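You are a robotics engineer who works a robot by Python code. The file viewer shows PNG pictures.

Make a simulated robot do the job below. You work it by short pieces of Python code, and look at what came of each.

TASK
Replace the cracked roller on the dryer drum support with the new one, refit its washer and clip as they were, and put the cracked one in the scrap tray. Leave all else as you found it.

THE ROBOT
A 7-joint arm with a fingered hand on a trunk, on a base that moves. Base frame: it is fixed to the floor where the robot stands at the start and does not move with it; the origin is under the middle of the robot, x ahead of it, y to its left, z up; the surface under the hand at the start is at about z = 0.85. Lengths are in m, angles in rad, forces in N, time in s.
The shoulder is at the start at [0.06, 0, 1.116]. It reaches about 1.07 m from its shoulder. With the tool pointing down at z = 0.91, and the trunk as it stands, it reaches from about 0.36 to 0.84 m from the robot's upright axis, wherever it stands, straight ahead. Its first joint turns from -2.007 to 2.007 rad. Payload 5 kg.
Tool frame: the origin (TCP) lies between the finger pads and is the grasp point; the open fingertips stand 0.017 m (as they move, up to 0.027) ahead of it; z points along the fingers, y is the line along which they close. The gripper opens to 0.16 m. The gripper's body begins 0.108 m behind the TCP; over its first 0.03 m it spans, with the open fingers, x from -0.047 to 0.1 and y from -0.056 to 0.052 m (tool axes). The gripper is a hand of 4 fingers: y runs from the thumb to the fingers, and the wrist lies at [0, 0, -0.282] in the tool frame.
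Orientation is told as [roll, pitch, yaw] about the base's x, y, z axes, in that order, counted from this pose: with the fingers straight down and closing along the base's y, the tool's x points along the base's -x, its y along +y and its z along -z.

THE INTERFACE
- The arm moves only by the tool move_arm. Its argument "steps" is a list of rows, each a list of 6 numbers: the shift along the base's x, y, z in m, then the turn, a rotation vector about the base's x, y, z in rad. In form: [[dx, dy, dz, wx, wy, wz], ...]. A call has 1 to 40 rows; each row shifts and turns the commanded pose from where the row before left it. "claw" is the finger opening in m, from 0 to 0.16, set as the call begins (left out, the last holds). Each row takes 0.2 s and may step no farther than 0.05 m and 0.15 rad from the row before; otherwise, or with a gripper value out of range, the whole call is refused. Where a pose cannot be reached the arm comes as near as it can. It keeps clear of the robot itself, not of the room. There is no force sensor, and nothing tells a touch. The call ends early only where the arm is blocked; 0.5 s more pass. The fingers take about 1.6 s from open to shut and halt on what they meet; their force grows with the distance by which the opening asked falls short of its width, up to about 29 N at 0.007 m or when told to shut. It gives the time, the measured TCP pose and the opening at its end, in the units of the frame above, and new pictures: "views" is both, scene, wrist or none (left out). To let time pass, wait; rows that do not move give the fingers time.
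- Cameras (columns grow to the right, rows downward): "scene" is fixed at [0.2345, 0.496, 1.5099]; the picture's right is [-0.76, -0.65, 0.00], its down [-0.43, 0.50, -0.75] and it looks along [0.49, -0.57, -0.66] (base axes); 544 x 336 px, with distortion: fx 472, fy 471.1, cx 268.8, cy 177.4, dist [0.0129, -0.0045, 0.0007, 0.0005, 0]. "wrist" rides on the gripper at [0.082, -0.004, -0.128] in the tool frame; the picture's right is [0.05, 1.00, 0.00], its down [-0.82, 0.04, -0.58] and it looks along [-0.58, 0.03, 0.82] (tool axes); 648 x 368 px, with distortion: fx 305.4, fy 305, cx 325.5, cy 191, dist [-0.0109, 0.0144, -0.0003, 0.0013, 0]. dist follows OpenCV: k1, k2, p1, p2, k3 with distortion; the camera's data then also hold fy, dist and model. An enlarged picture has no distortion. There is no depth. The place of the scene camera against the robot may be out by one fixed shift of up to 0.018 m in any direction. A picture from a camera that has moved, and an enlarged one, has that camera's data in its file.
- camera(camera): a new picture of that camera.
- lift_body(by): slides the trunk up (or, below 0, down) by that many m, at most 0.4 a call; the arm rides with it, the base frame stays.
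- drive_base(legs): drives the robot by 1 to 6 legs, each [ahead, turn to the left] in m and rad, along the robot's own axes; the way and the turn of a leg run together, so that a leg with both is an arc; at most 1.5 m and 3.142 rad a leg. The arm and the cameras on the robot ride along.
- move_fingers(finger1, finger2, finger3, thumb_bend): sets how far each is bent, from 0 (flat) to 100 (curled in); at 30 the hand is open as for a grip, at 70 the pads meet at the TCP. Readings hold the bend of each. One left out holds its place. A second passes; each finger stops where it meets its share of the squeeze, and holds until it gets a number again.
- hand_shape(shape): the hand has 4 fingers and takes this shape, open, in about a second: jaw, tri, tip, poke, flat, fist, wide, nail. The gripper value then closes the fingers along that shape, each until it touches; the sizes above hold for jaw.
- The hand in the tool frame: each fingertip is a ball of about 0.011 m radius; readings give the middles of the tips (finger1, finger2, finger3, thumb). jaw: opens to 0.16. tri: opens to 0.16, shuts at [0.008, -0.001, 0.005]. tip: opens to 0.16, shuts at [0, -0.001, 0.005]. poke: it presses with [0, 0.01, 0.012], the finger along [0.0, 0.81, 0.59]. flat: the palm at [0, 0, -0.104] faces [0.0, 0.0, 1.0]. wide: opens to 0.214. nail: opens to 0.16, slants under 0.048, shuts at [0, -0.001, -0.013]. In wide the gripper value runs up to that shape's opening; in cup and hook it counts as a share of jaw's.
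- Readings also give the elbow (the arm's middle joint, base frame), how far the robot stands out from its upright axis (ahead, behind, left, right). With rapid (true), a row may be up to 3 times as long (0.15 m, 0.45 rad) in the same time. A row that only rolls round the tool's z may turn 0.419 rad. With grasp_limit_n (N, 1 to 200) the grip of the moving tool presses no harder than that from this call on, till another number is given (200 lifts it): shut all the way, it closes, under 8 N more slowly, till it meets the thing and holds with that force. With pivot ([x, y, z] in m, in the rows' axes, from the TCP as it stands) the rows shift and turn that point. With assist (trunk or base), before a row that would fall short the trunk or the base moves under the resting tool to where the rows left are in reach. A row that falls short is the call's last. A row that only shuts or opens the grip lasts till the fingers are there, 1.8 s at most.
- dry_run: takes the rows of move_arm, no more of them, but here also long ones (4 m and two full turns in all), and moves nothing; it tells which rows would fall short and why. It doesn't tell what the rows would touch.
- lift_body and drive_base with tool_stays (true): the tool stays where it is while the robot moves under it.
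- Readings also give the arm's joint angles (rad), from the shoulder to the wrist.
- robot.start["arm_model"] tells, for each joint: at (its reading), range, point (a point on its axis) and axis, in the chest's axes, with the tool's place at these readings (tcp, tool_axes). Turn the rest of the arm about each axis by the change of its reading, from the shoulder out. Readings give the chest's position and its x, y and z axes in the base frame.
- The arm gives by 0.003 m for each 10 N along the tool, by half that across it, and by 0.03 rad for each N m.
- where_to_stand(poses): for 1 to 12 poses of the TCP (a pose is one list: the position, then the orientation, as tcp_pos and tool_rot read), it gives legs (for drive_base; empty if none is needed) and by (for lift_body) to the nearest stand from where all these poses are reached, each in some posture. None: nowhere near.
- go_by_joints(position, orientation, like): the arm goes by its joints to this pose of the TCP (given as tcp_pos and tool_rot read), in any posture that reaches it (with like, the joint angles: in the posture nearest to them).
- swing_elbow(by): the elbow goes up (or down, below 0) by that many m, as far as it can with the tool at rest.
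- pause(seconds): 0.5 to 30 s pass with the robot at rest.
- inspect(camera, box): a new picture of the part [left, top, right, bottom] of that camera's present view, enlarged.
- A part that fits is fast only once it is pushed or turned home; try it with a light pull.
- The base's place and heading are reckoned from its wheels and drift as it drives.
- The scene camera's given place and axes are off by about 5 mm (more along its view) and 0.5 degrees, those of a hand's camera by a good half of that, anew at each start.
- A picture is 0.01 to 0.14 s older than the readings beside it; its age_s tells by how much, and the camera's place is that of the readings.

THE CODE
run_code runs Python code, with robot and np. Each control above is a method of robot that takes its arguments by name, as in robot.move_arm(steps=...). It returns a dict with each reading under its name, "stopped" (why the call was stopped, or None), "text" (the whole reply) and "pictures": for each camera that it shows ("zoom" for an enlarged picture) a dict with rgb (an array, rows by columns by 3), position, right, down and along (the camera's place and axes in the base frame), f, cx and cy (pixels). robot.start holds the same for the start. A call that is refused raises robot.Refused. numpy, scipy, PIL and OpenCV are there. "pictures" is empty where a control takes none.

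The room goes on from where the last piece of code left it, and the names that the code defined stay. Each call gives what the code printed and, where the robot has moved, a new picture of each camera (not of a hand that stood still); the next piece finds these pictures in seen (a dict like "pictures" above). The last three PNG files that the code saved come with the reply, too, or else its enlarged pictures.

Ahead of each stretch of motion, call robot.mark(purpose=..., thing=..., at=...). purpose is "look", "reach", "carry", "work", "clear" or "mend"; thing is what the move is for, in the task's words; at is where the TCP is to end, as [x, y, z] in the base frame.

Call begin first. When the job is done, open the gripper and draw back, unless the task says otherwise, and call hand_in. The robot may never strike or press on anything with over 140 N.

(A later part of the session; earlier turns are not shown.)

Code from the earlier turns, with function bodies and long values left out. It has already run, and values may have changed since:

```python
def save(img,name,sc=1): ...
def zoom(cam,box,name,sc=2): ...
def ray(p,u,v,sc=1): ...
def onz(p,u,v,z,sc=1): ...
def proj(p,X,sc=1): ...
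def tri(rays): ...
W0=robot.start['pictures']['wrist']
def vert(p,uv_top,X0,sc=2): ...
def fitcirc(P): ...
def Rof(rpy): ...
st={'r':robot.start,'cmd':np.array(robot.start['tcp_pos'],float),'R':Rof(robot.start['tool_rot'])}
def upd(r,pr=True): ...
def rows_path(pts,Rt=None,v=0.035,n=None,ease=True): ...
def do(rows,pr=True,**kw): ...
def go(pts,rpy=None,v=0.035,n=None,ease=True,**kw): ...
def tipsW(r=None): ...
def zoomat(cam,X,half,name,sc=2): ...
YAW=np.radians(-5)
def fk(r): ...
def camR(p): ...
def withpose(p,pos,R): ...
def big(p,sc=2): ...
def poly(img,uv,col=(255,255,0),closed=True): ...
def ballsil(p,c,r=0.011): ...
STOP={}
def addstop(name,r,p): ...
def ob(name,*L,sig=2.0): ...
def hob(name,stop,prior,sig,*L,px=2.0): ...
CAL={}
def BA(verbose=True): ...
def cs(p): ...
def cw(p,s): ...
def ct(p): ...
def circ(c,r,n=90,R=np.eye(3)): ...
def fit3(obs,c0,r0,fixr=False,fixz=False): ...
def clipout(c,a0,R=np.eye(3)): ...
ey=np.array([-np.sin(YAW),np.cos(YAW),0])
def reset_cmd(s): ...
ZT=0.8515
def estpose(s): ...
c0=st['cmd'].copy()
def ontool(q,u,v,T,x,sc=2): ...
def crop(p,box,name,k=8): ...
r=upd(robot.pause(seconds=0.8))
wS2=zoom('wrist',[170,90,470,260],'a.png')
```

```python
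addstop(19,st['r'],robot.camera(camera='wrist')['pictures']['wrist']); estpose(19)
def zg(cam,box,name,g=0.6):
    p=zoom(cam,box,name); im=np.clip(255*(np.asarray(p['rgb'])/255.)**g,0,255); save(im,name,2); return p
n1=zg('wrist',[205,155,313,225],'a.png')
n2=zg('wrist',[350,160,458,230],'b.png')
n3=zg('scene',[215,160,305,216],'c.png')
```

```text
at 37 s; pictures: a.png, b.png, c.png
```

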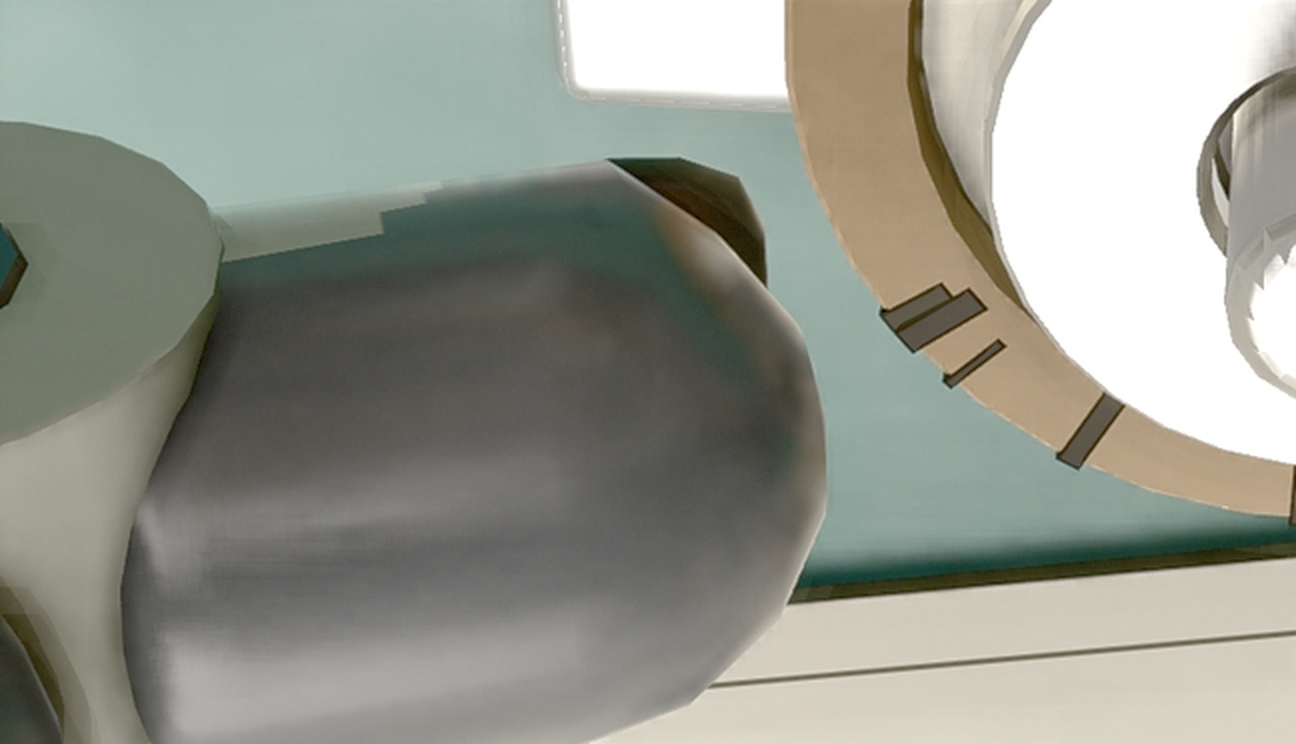

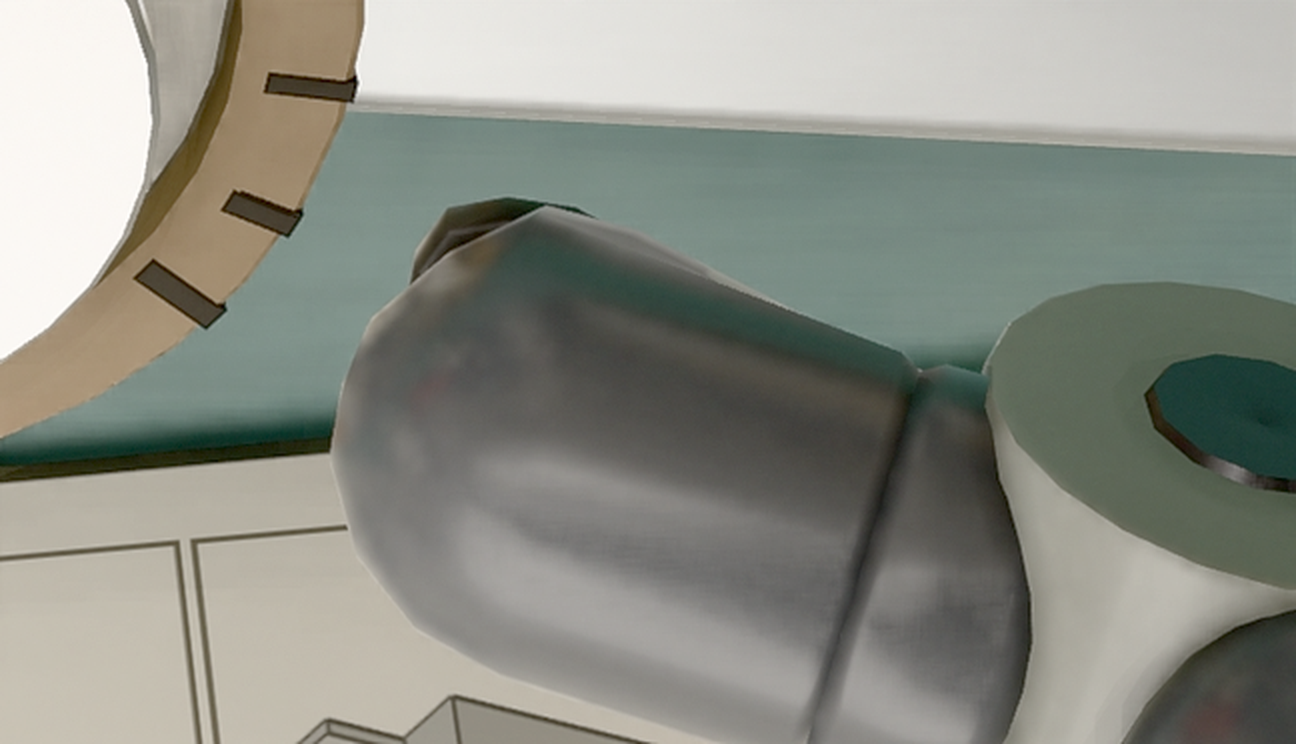

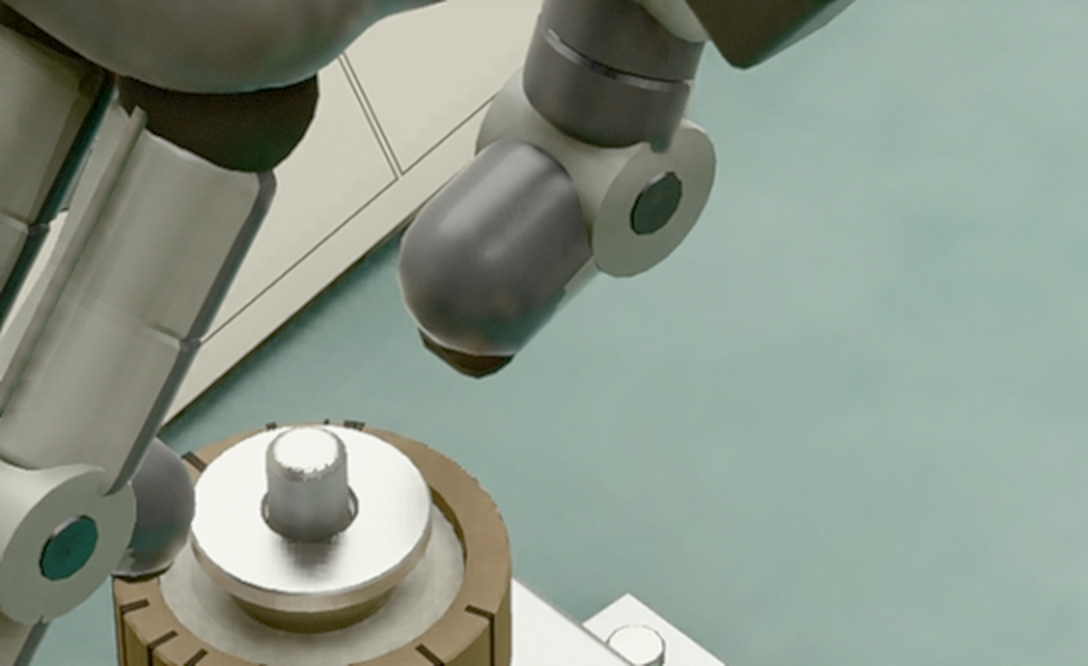

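```python
ob('rivet',(19,wS2,273,101)); ob('tab1',(19,wS2,212,25)); ob('tab2',(19,wS2,230,157)); ob('shaft',(19,wS2,670,415),sig=3)
hob('tcap19',19,[0.0127,-0.06,-0.012],[0.0007,1,1],('s',n3,657,203),(19,wS2,72,397))
hob('tnail19',19,[0.005,-0.03,0],[1,1,1],('s',n3,477,377),(19,n1,739,178),px=4)
for s in (12,13,14,15,16,17,18): STOP[f'x{s}']=STOP.pop(s)
XS={k:STOP.pop(k) for k in list(STOP) if isinstance(k,str)}
d=BA(False)
t,R=CAL['T'][19];print(t,CAL['P']['tcap19'],CAL['P']['tnail19'])
I=(np.zeros(3),np.eye(3))
for x in (0.004,0.005,0.006): print(x,'thumb',ontool(ct(n1),739,178,I,x),'finger',ontool(ct(n2),447,208,I,x))
for x in (0.0,0.001,0.002): print(x,'thumb',ontool(ct(n1),766,245,I,x),'finger',ontool(ct(n2),413,265,I,x))
print('ball fronts',ontool(ct(n1),826,470,I,0),ontool(ct(n2),332,450,I,0))
wc,wr,e=fit3([(cs(n3),[(190,522),(205,560),(245,585),(310,594),(375,579),(415,550),(432,505),(415,465),(370,433),(240,438),(205,470)]),(cw(wS2,19),[(526,350),(548,286),(598,246),(668,231),(745,250),(792,293),(810,352),(790,415),(735,460),(665,475),(597,458),(547,412)])],[0.657,0.083,0.933],0.018)
print(wc,wr,e,'in tool',R.T@(wc-t))
print('washer bottom',vert(cs(n3),(312,610),onz(cs(n3),310,594,wc[2],2)))
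```

```text
[0.6577 0.0839 0.9444] [ 0.0128 -0.059  -0.022 ] [ 0.0064 -0.029  -0.0017]
0.004 thumb [ 0.004  -0.0298  0.0021] finger [0.004  0.0288 0.0001]
0.005 thumb [ 0.005  -0.0295  0.0005] finger [ 0.005   0.0284 -0.0015]
0.006 thumb [ 0.006  -0.0292 -0.0011] finger [ 0.006  0.028 -0.003]
0.0 thumb [ 0.     -0.0288  0.0026] finger [0.     0.028  0.0012]
0.001 thumb [ 0.001  -0.0285  0.0011] finger [ 0.001   0.0276 -0.0003]
0.002 thumb [ 0.002  -0.0282 -0.0005] finger [ 0.002   0.0272 -0.0019]
ball fronts [ 0.     -0.0235 -0.0149] [ 0.      0.0222 -0.0138]
[0.6579 0.0825 0.9331] 0.017751680519747605 [-0.23  0.48  0.36  0.01  0.07  0.27  0.33  0.15  0.41  0.67 -0.16 -0.26
 -0.17 -0.16 -0.22 -0.15 -0.18 -0.21 -0.19 -0.14 -0.   -0.14 -0.54] in tool [-0.0003 -0.0014  0.0113]
washer bottom [0.6454 0.0952 0.9298]
at 37 s; pictures: none, as the robot has not moved
```

```python
r=go([0.6577,0.0828,0.928],n=4,views='wrist')
addstop(20,r,r['pictures']['wrist']); print(estpose(20))
wT=zg('wrist',[220,125,440,255],'a.png',0.8)
sT=zg('scene',[195,175,285,231],'b.png',0.8)
```

```text
t 38.5 tcp [0.6581, 0.084, 0.9257] rot [0.004, 0.001, -0.086] w 0.0473 stop None cmd [0.6577 0.0828 0.928 ]
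  tips [[0.0296, 0.1249, -0.0152], [0.0007, 0.0339, -0.0114], [-0.0301, 0.1251, -0.0147], [-0.0005, -0.0369, -0.014]] bend [1.0, 62.0, 1.0, 46.0]
[0.6577 0.0841 0.9269]
at 39 s; pictures: scene, wrist, a.png, b.png
```

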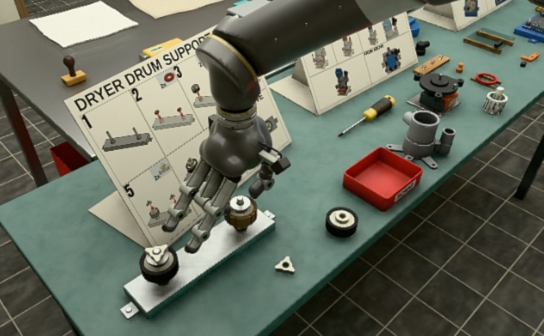

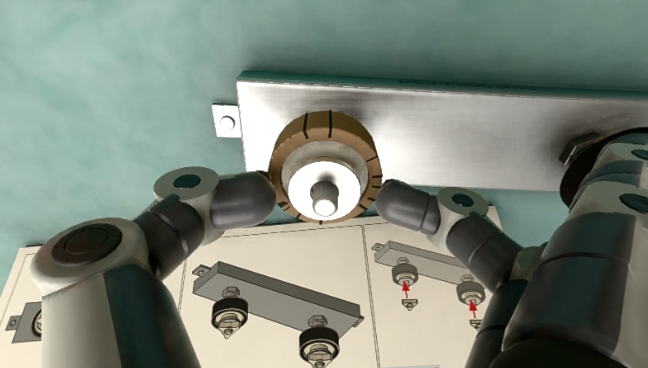

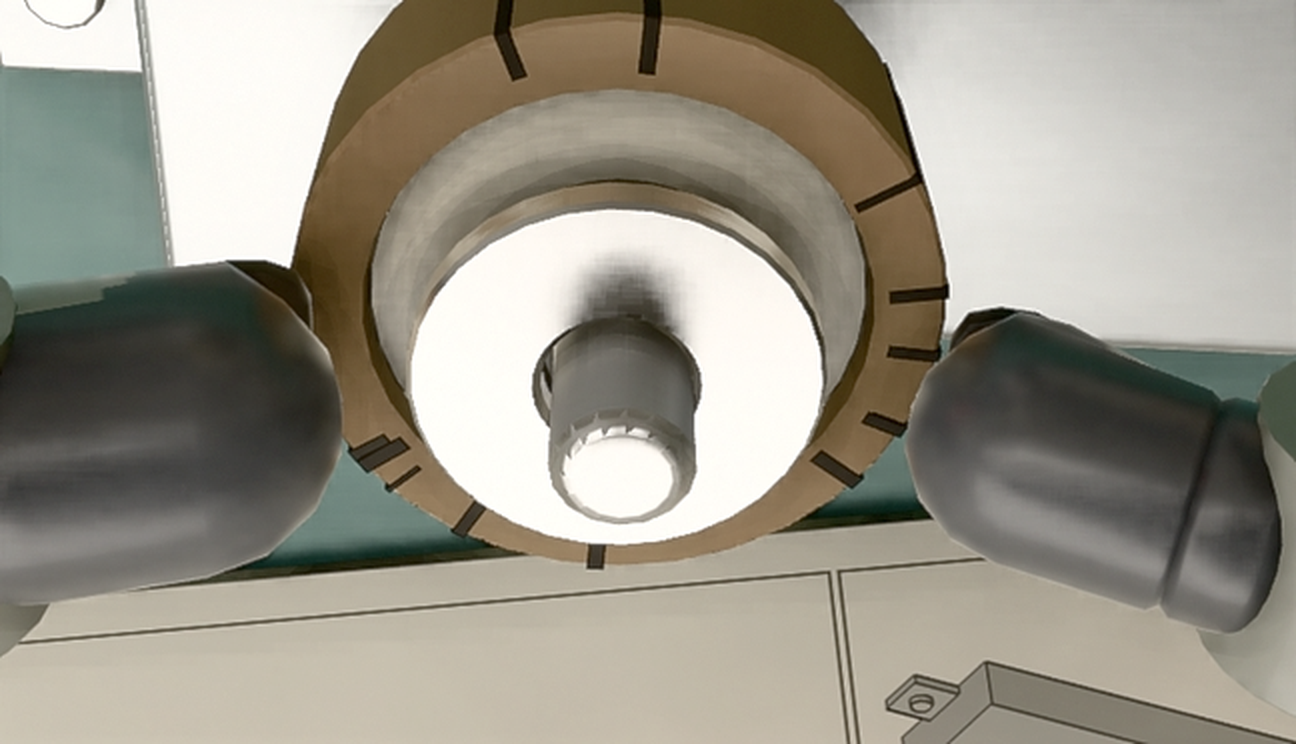

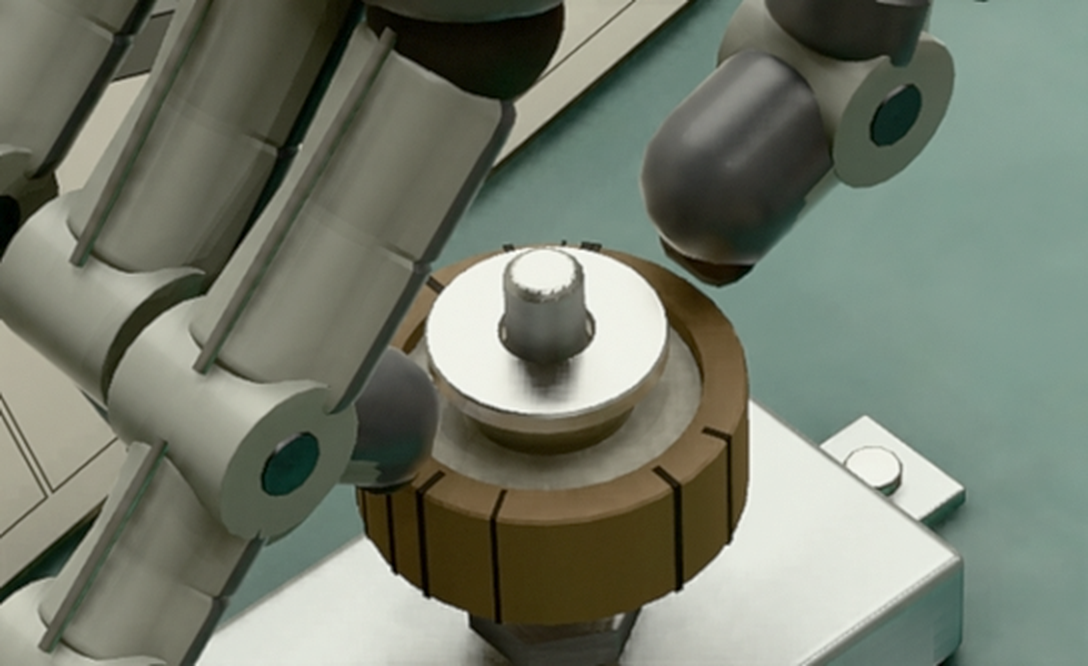

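```python
ob('tab2',(20,wT,3,66),sig=4); ob('shaft',(20,wT,619,477),sig=3)
hob('tnail20',20,CAL['P']['tnail19'],[0.0005]*3,('s',sT,719,287),(20,wT,294,272),px=3)
ob('crc1',('s',sT,729,438),(20,wT,502,34),sig=3);ob('crc2',('s',sT,677,482),(20,wT,652,17),sig=3);ob('crc3',('s',sT,496,520),(20,wT,919,179),sig=3)
d=BA(False)
t,R=CAL['T'][20];print(t,CAL['P']['tnail20'],t+R@CAL['P']['tnail20'],'washer in tool',R.T@(wc-t))
```

```text
[0.657  0.0838 0.9266] [ 0.0063 -0.029  -0.0018] [0.6482 0.0555 0.9283] washer in tool [-0.0011 -0.0012 -0.0064]
at 39 s; pictures: none, as the robot has not moved
```

```python
r=do([[0]*6,[0]*6,[0]*6],claw=0.0,grasp_limit_n=5,views='wrist')
addstop(21,r,r['pictures']['wrist']); print(estpose(21))
wU=zg('wrist',[220,125,440,255],'a.png',0.8)
sU=zg('scene',[195,175,285,231],'b.png',0.8)
```

```text
t 40.6 tcp [0.6573, 0.0846, 0.9266] rot [0.004, 0.001, -0.086] w 0.0251 stop None cmd [0.6577 0.0828 0.928 ]
  tips [[0.0301, 0.1072, -0.0013], [-0.0001, 0.0221, -0.0116], [-0.0299, 0.1064, -0.0014], [0.0002, -0.0269, -0.0138]] bend [17.0, 70.0, 17.0, 53.0]
[0.6574 0.0845 0.9273]
at 41 s; pictures: scene, wrist, a.png, b.png
```

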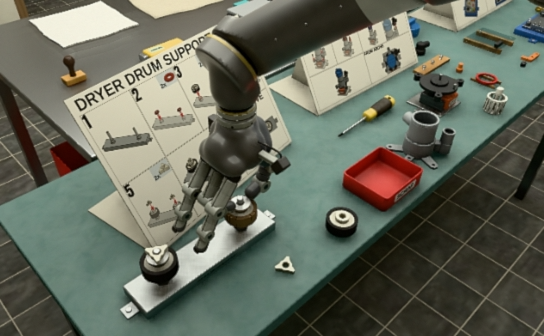

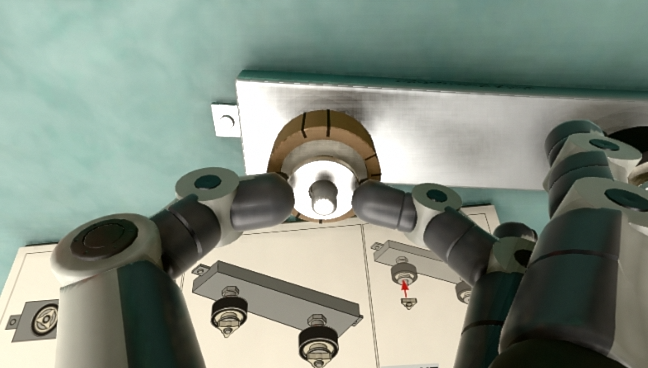

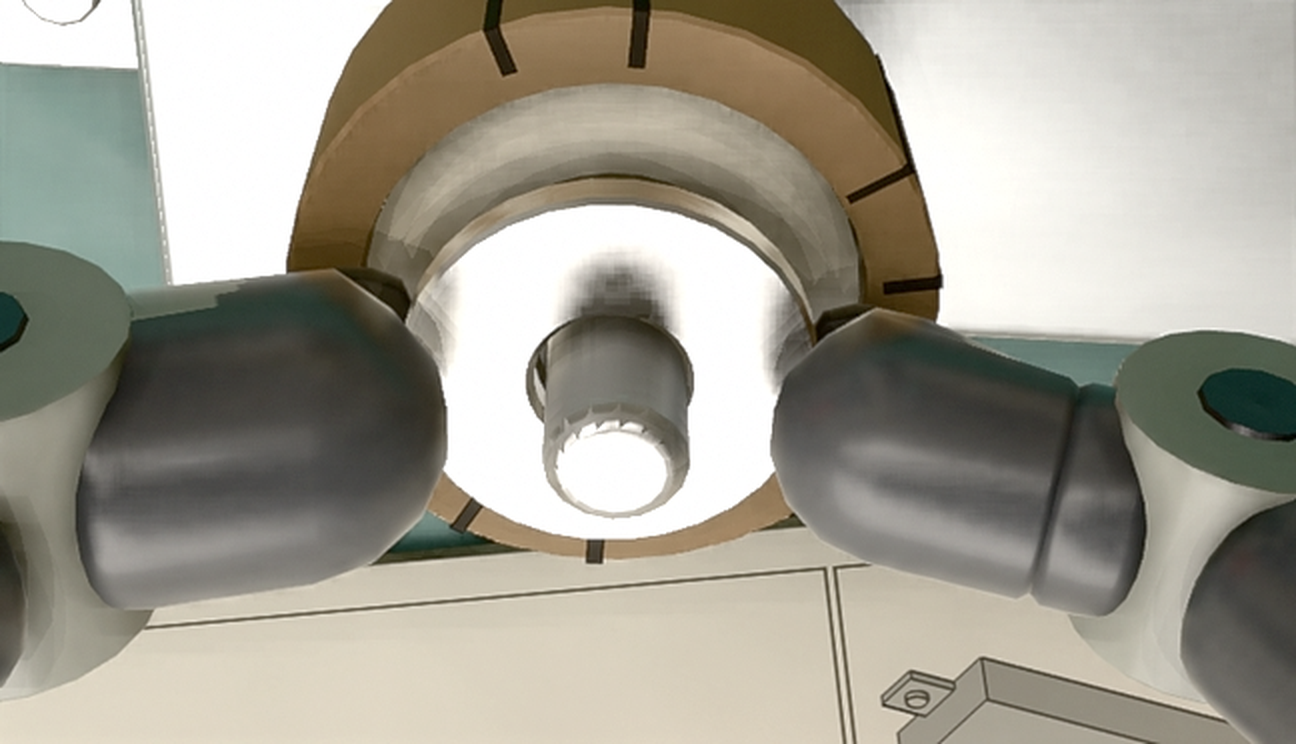

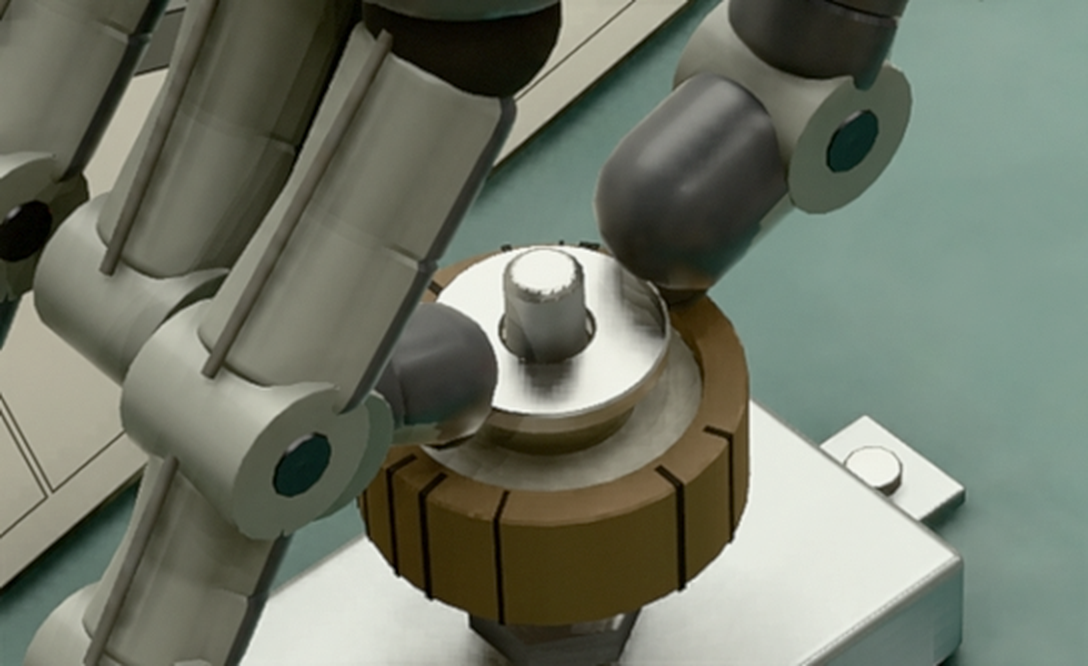

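```python
robot.mark(purpose='carry',thing='washer',at=[0.547,0.089,0.86])
r=do([[0,0,z,0,0,0] for z in (0.0005,0.0008,0.0012,0.002,0.003)],views='wrist')
addstop(22,r,r['pictures']['wrist']); print(estpose(22))
wV=zg('wrist',[220,125,440,255],'a.png',0.8)
sV=zg('scene',[195,175,285,231],'b.png',0.8)
```

```text
t 42.1 tcp [0.6588, 0.0834, 0.9332] rot [0.004, 0.001, -0.086] w 0.0246 stop None cmd [0.6577 0.0828 0.9355]
  tips [[0.0293, 0.1001, 0.0015], [-0.0007, 0.0221, -0.0105], [-0.03, 0.1008, 0.0026], [-0.0002, -0.0259, -0.0138]] bend [23.0, 70.0, 23.0, 53.0]
[0.6585 0.0836 0.9341]
at 42 s; pictures: scene, wrist, a.png, b.png
```

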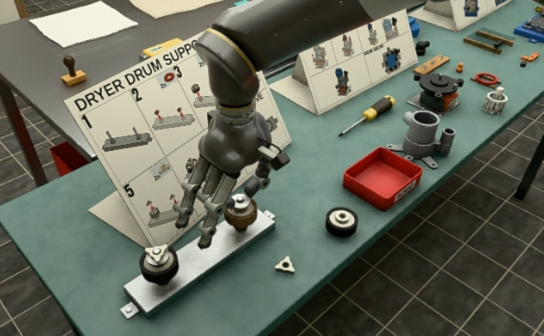

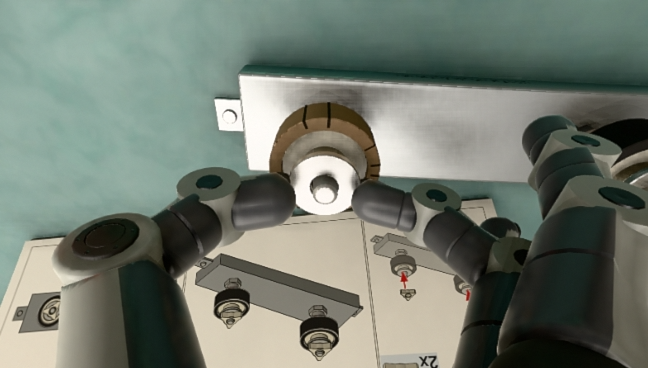

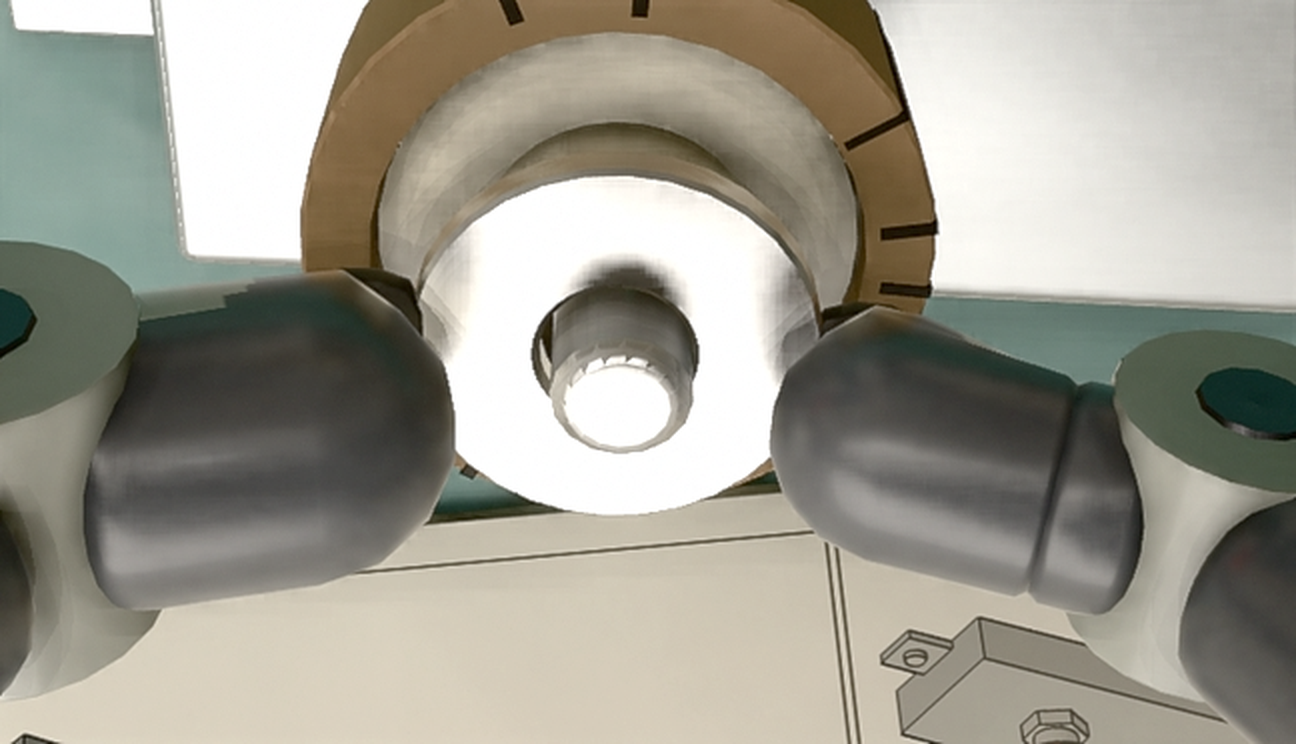

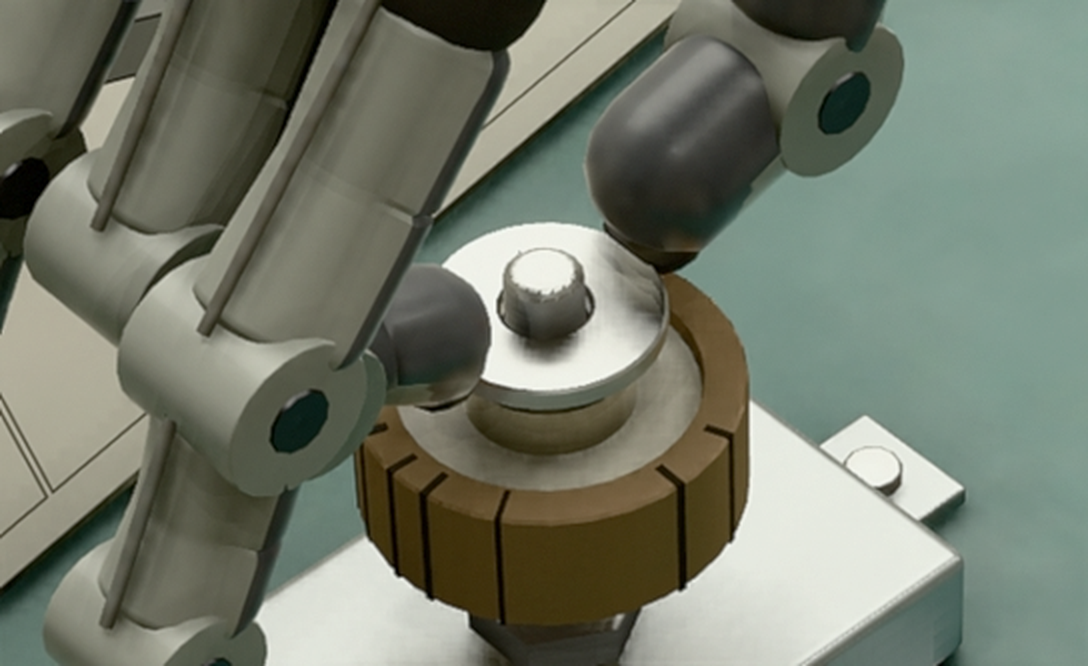

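```python
PW=np.array([0.552,0.19,0]); YW=np.radians(50)
robot.mark(purpose='carry',thing='washer',at=[0.552,0.19,0.853])
r=do([[-0.0003,0.0002,0.003,0,0,0],[0,0,0.004,0,0,0],[0,0,0.005,0,0,0],[0,0,0.006,0,0,0]],views='wrist')
addstop(23,r,r['pictures']['wrist']); print(estpose(23))
wW=zg('wrist',[220,125,440,255],'a.png',0.8)
sW=zg('scene',[195,160,285,216],'b.png',0.8)
print(robot.dry_run(steps=[np.r_[PW+[0,0,0.853]-st['cmd'],0,0,YW-YAW].tolist()])['text'])
```

```text
t 43.4 tcp [0.6579, 0.0851, 0.953] rot [0.004, 0.001, -0.086] w 0.0242 stop None cmd [0.6574 0.083  0.9535]
  tips [[0.0293, 0.1001, 0.0015], [-0.0007, 0.0221, -0.0105], [-0.03, 0.1008, 0.0026], [0.0, -0.0269, -0.0144]] bend [23.0, 70.0, 23.0, 53.0]
[0.6574 0.0839 0.9537]
every row is in reach
fingertips at the last pose, as now bent (base frame): [[0.456, 0.232, 0.85], [0.535, 0.205, 0.863], [0.495, 0.278, 0.85], [0.573, 0.173, 0.866]]
at 43 s; pictures: scene, wrist, a.png, b.png
```

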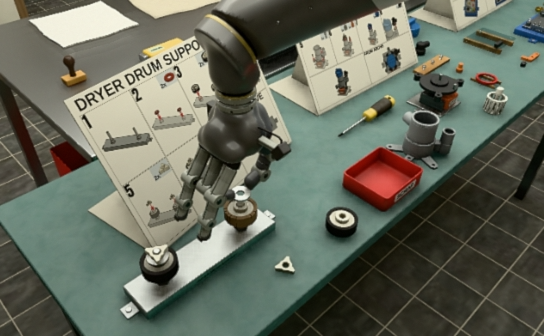

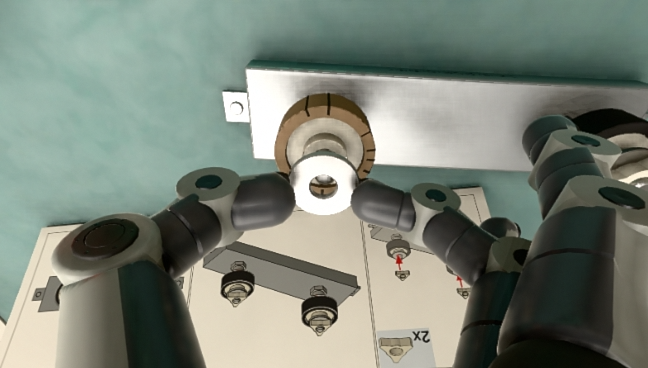

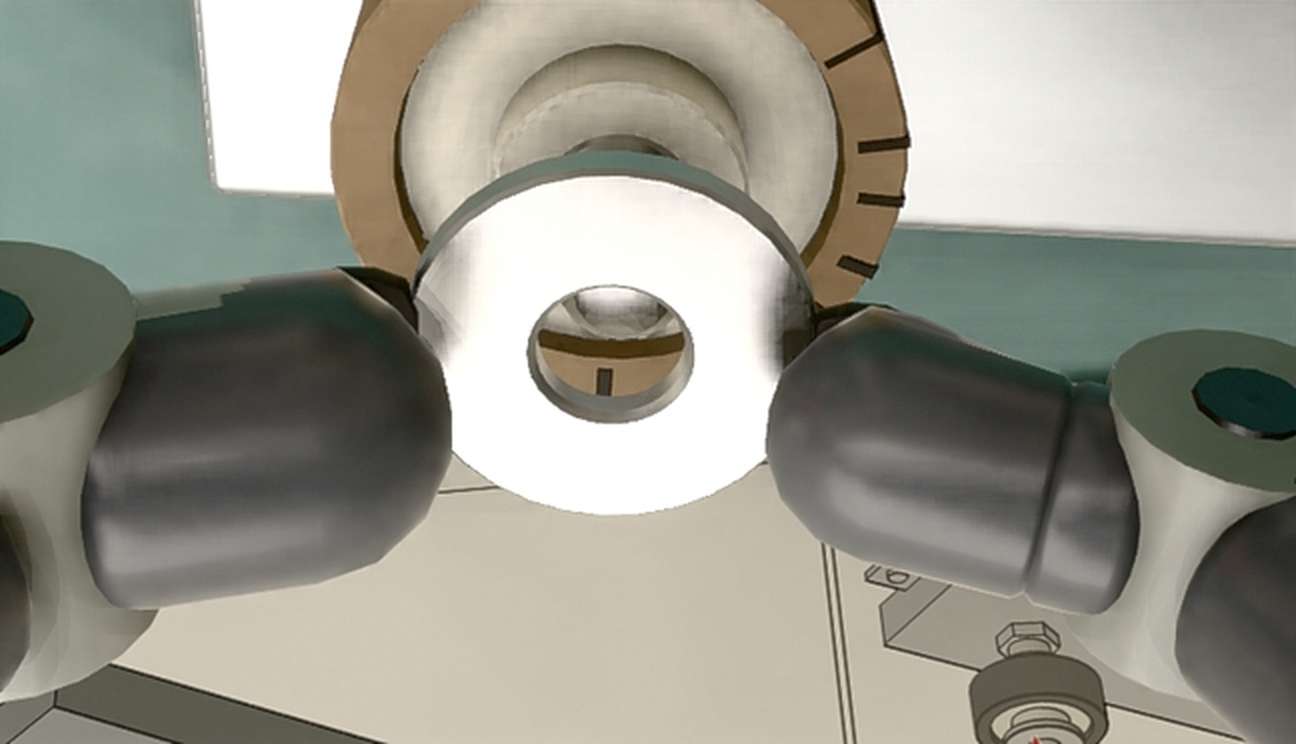

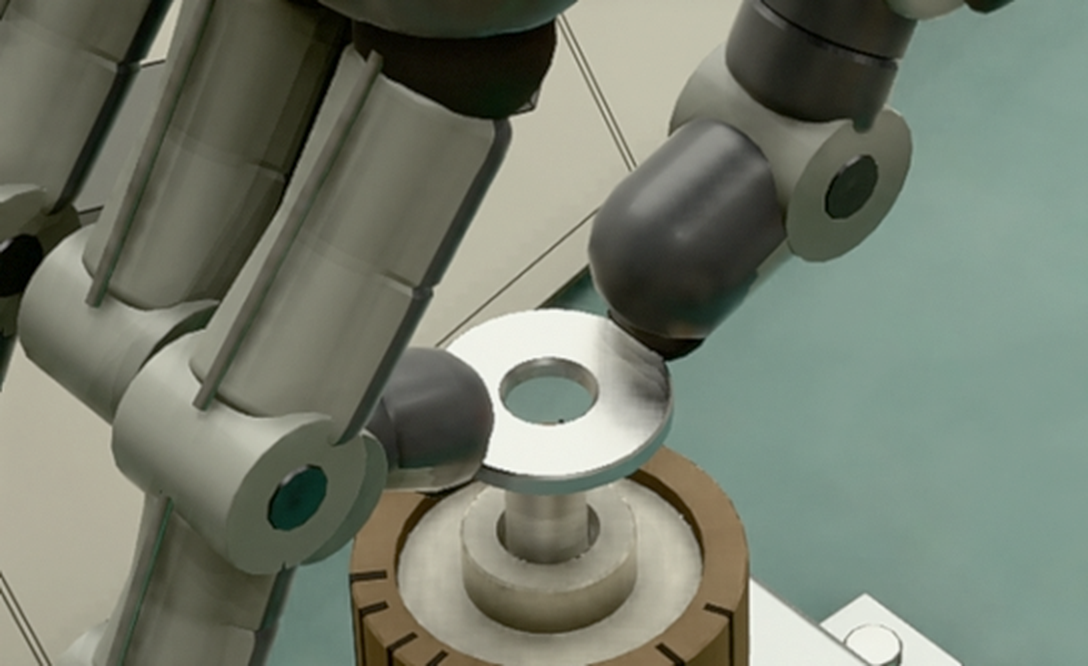

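```python
e1,e2=onz(cw(W0,10),322,0,ZT),onz(cw(W0,10),580,192,ZT)
xe=lambda y:e1[0]+(e2[0]-e1[0])*(y-e1[1])/(e2[1]-e1[1])
print('edge',e1,e2,xe(0.19),xe(0.28))
assert xe(0.275)>0.510
c0=st['cmd'].copy()
r=go([c0+[-0.04,0.01,0.012],PW+[0.003,-0.005,0.95],PW+[0,0,0.861]],[0,0,YW],v=0.025,views='wrist')
addstop(24,r,r['pictures']['wrist']); print(estpose(24))
wX=zg('wrist',[220,125,440,255],'a.png',0.8)
```

```text
edge [0.4826 0.0474 0.8515] [0.4974 0.2309 0.8515] 0.494088798285688 0.501314925164963
Traceback (most recent call last):
  File "code47", line 5, in <module>
    assert xe(0.275)>0.510
           ^^^^^^^^^^^^^^^
AssertionError
at 43 s; pictures: none, as the robot has not moved
```

```python
PW=np.array([0.537,0.18,0])
robot.mark(purpose='carry',thing='washer',at=[0.537,0.18,0.852])
c0=st['cmd'].copy()
r=go([c0+[-0.04,0.01,0.012],PW+[0.003,-0.005,0.95],PW+[0,0,0.860]],[0,0,YW],v=0.025,views='wrist')
addstop(24,r,r['pictures']['wrist']); print(estpose(24))
wX=zg('wrist',[220,125,440,255],'a.png',0.8)
```

```text
t 46.5 tcp [0.538, 0.1805, 0.8599] rot [0.004, -0.003, 0.87] w 0.0242 stop None cmd [0.537 0.18  0.86 ]
  tips [[0.0293, 0.1001, 0.0015], [-0.0007, 0.0221, -0.0105], [-0.03, 0.1008, 0.0026], [0.0, -0.0269, -0.0144]] bend [23.0, 70.0, 23.0, 53.0]
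[0.5376 0.1798 0.86  ]
at 46 s; pictures: scene, wrist, a.png
```

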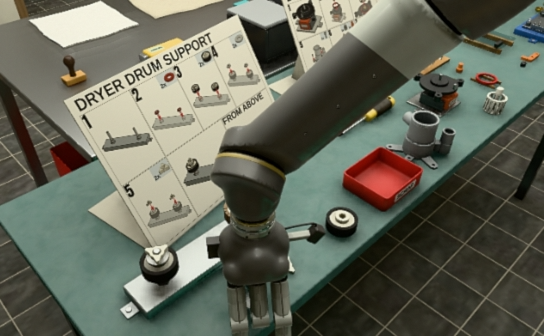

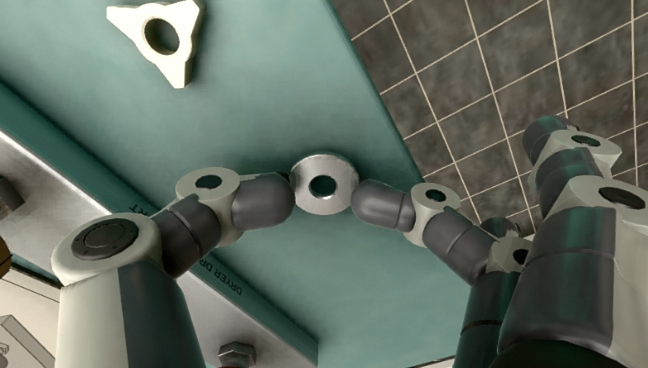

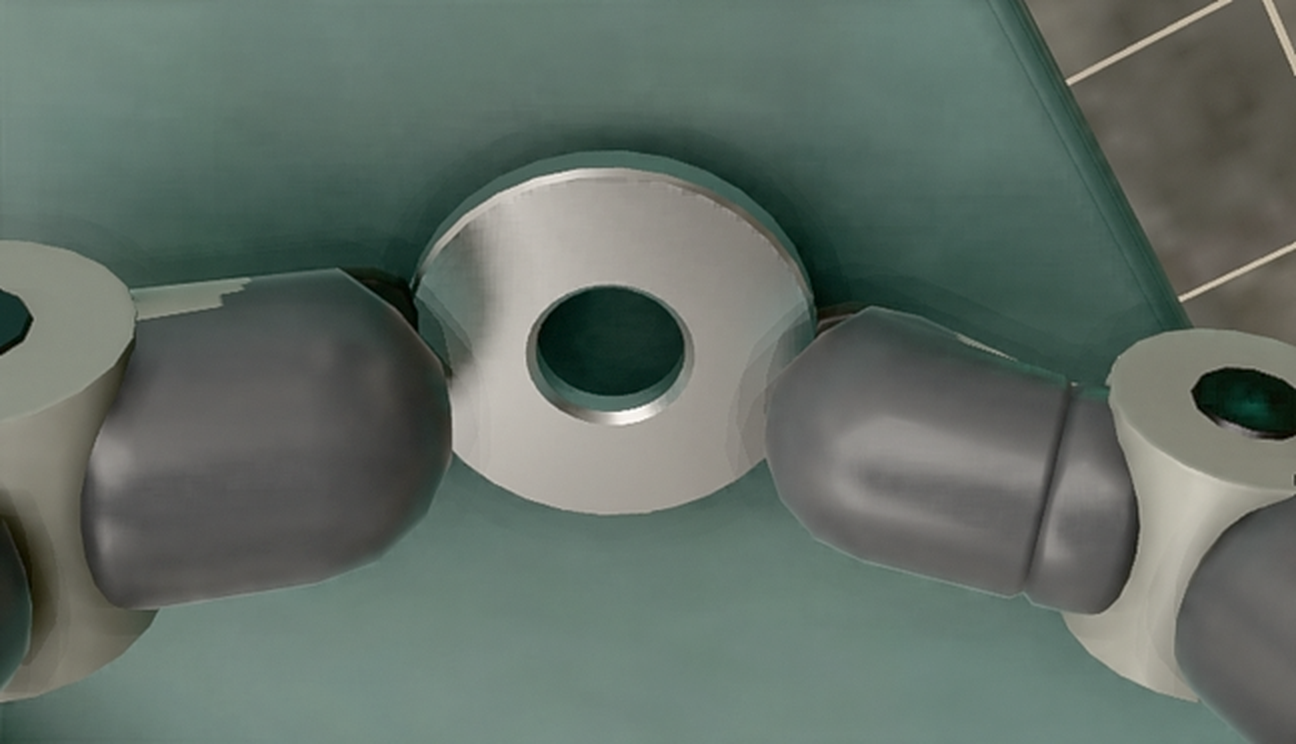

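```python
r=go(PW+[0,0,0.8518],n=3)
robot.mark(purpose='clear',thing='washer',at=[0.56,0.16,0.96])
r=do([[0]*6],claw=0.046,views='wrist')
addstop(25,r,r['pictures']['wrist']); print(estpose(25))
wY=zg('wrist',[220,125,440,255],'a.png',0.8)
```

```text
t 47.5 tcp [0.537, 0.1822, 0.8527] rot [0.004, -0.003, 0.87] w 0.0242 stop None cmd [0.537  0.18   0.8518]
  tips [[0.0293, 0.1001, 0.0015], [-0.0007, 0.0221, -0.0105], [-0.03, 0.1008, 0.0026], [0.0, -0.0269, -0.0144]] bend [23.0, 70.0, 23.0, 53.0]
t 48.9 tcp [0.5369, 0.1821, 0.8527] rot [0.004, -0.003, 0.87] w 0.0474 stop None cmd [0.537  0.18   0.8518]
  tips [[0.0305, 0.1239, -0.0141], [-0.0002, 0.0342, -0.0106], [-0.0298, 0.1248, -0.0151], [-0.0003, -0.036, -0.0139]] bend [2.0, 62.0, 1.0, 46.0]
[0.5366 0.1813 0.8523]
at 49 s; pictures: scene, wrist, a.png
```

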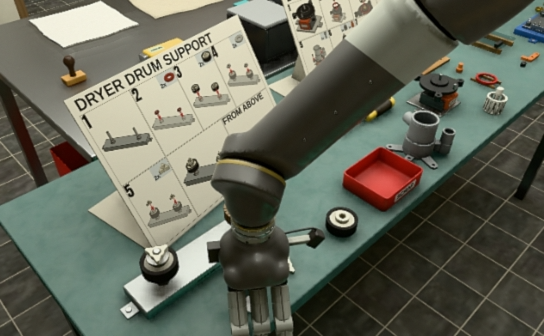

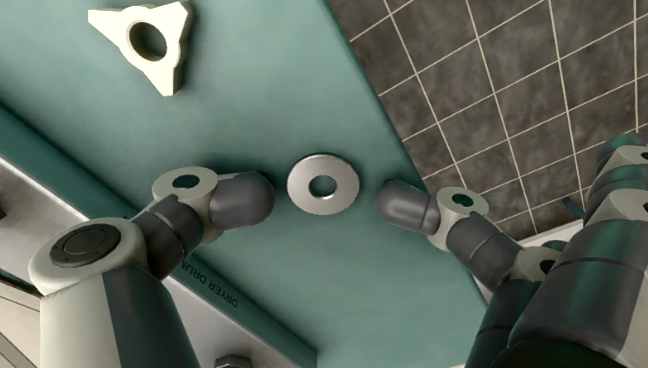

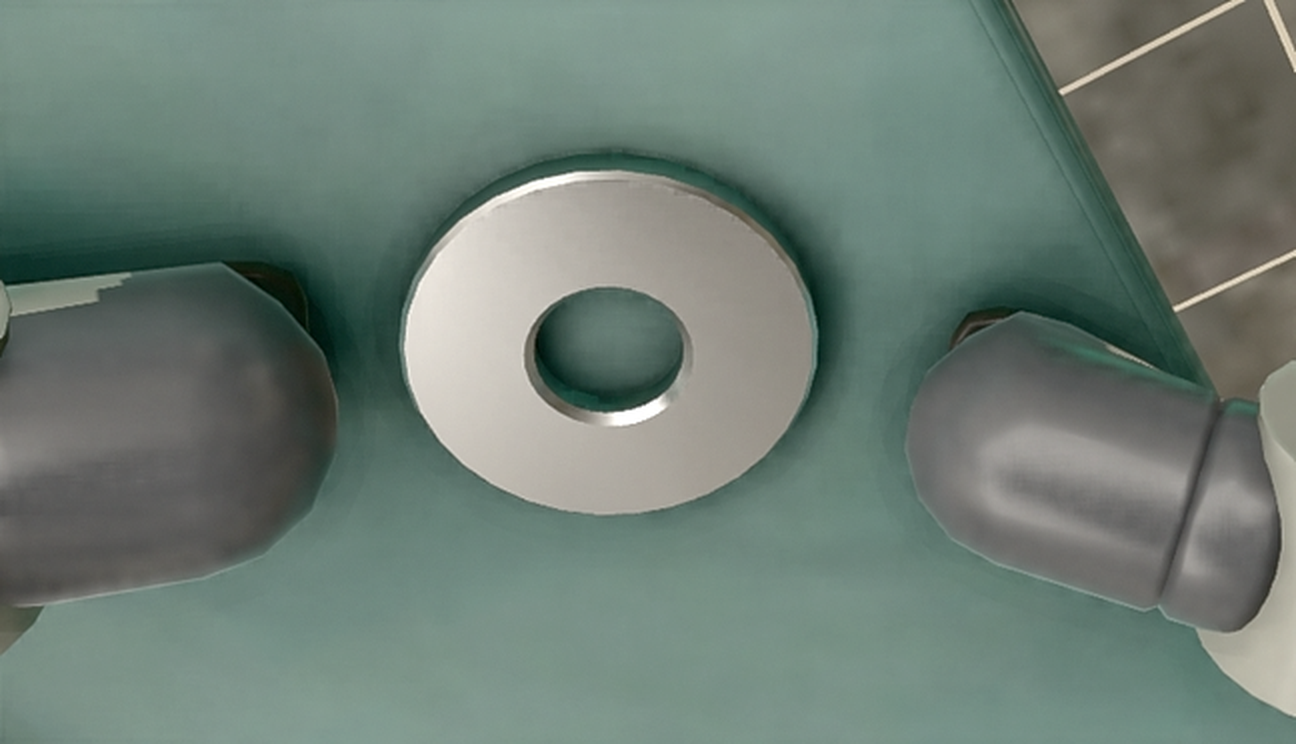

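```python
W_REL=st['cmd'].copy()
SH=np.array([0.6578,0.0829,0])
robot.mark(purpose='reach',thing='cracked roller',at=[0.6578,0.084,0.92])
r=go([PW+[0,0,0.93],[0.585,0.135,0.985]],[0,0,np.radians(25)],v=0.04)
upd(robot.hand_shape(shape='jaw'))
G=SH+0.001*ey
r=go([G+[0,0,0.995],G+[0,0,0.920]],[0,0,YAW],v=0.028,claw=0.082,grasp_limit_n=15,views='wrist')
addstop(26,r,r['pictures']['wrist']); print(estpose(26))
wZ=zg('wrist',[170,90,470,260],'a.png',0.8)
sZ=zg('scene',[185,165,295,245],'b.png',0.8)
```

```text
t 50.6 tcp [0.5865, 0.1351, 0.9826] rot [0.003, -0.001, 0.435] w 0.0474 stop None cmd [0.585 0.135 0.985]
  tips [[0.0305, 0.1251, -0.0151], [-0.0002, 0.0342, -0.0106], [-0.0298, 0.1248, -0.0151], [-0.0003, -0.036, -0.0139]] bend [1.0, 62.0, 1.0, 46.0]
t 51.5 tcp [0.5861, 0.135, 0.9824] rot [0.002, 0.0, 0.436] w 0.1588 stop None cmd [0.585 0.135 0.985]
  tips [[0.0303, 0.0927, 0.0057], [-0.0002, 0.0897, 0.0058], [-0.0304, 0.0924, 0.0057], [0.0001, -0.088, 0.0055]] bend [29.0, 31.0, 29.0, 32.0]
t 53.6 tcp [0.6583, 0.084, 0.9193] rot [-0.001, -0.003, -0.088] w 0.0817 stop None cmd [0.6579 0.0839 0.92  ]
  tips [[0.0296, 0.0501, 0.0067], [-0.0001, 0.0509, 0.0069], [-0.0301, 0.0509, 0.0066], [0.0009, -0.0549, 0.0039]] bend [50.0, 50.0, 50.0, 49.0]
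[0.6578 0.0834 0.9189]
at 54 s; pictures: scene, wrist, a.png, b.png
```

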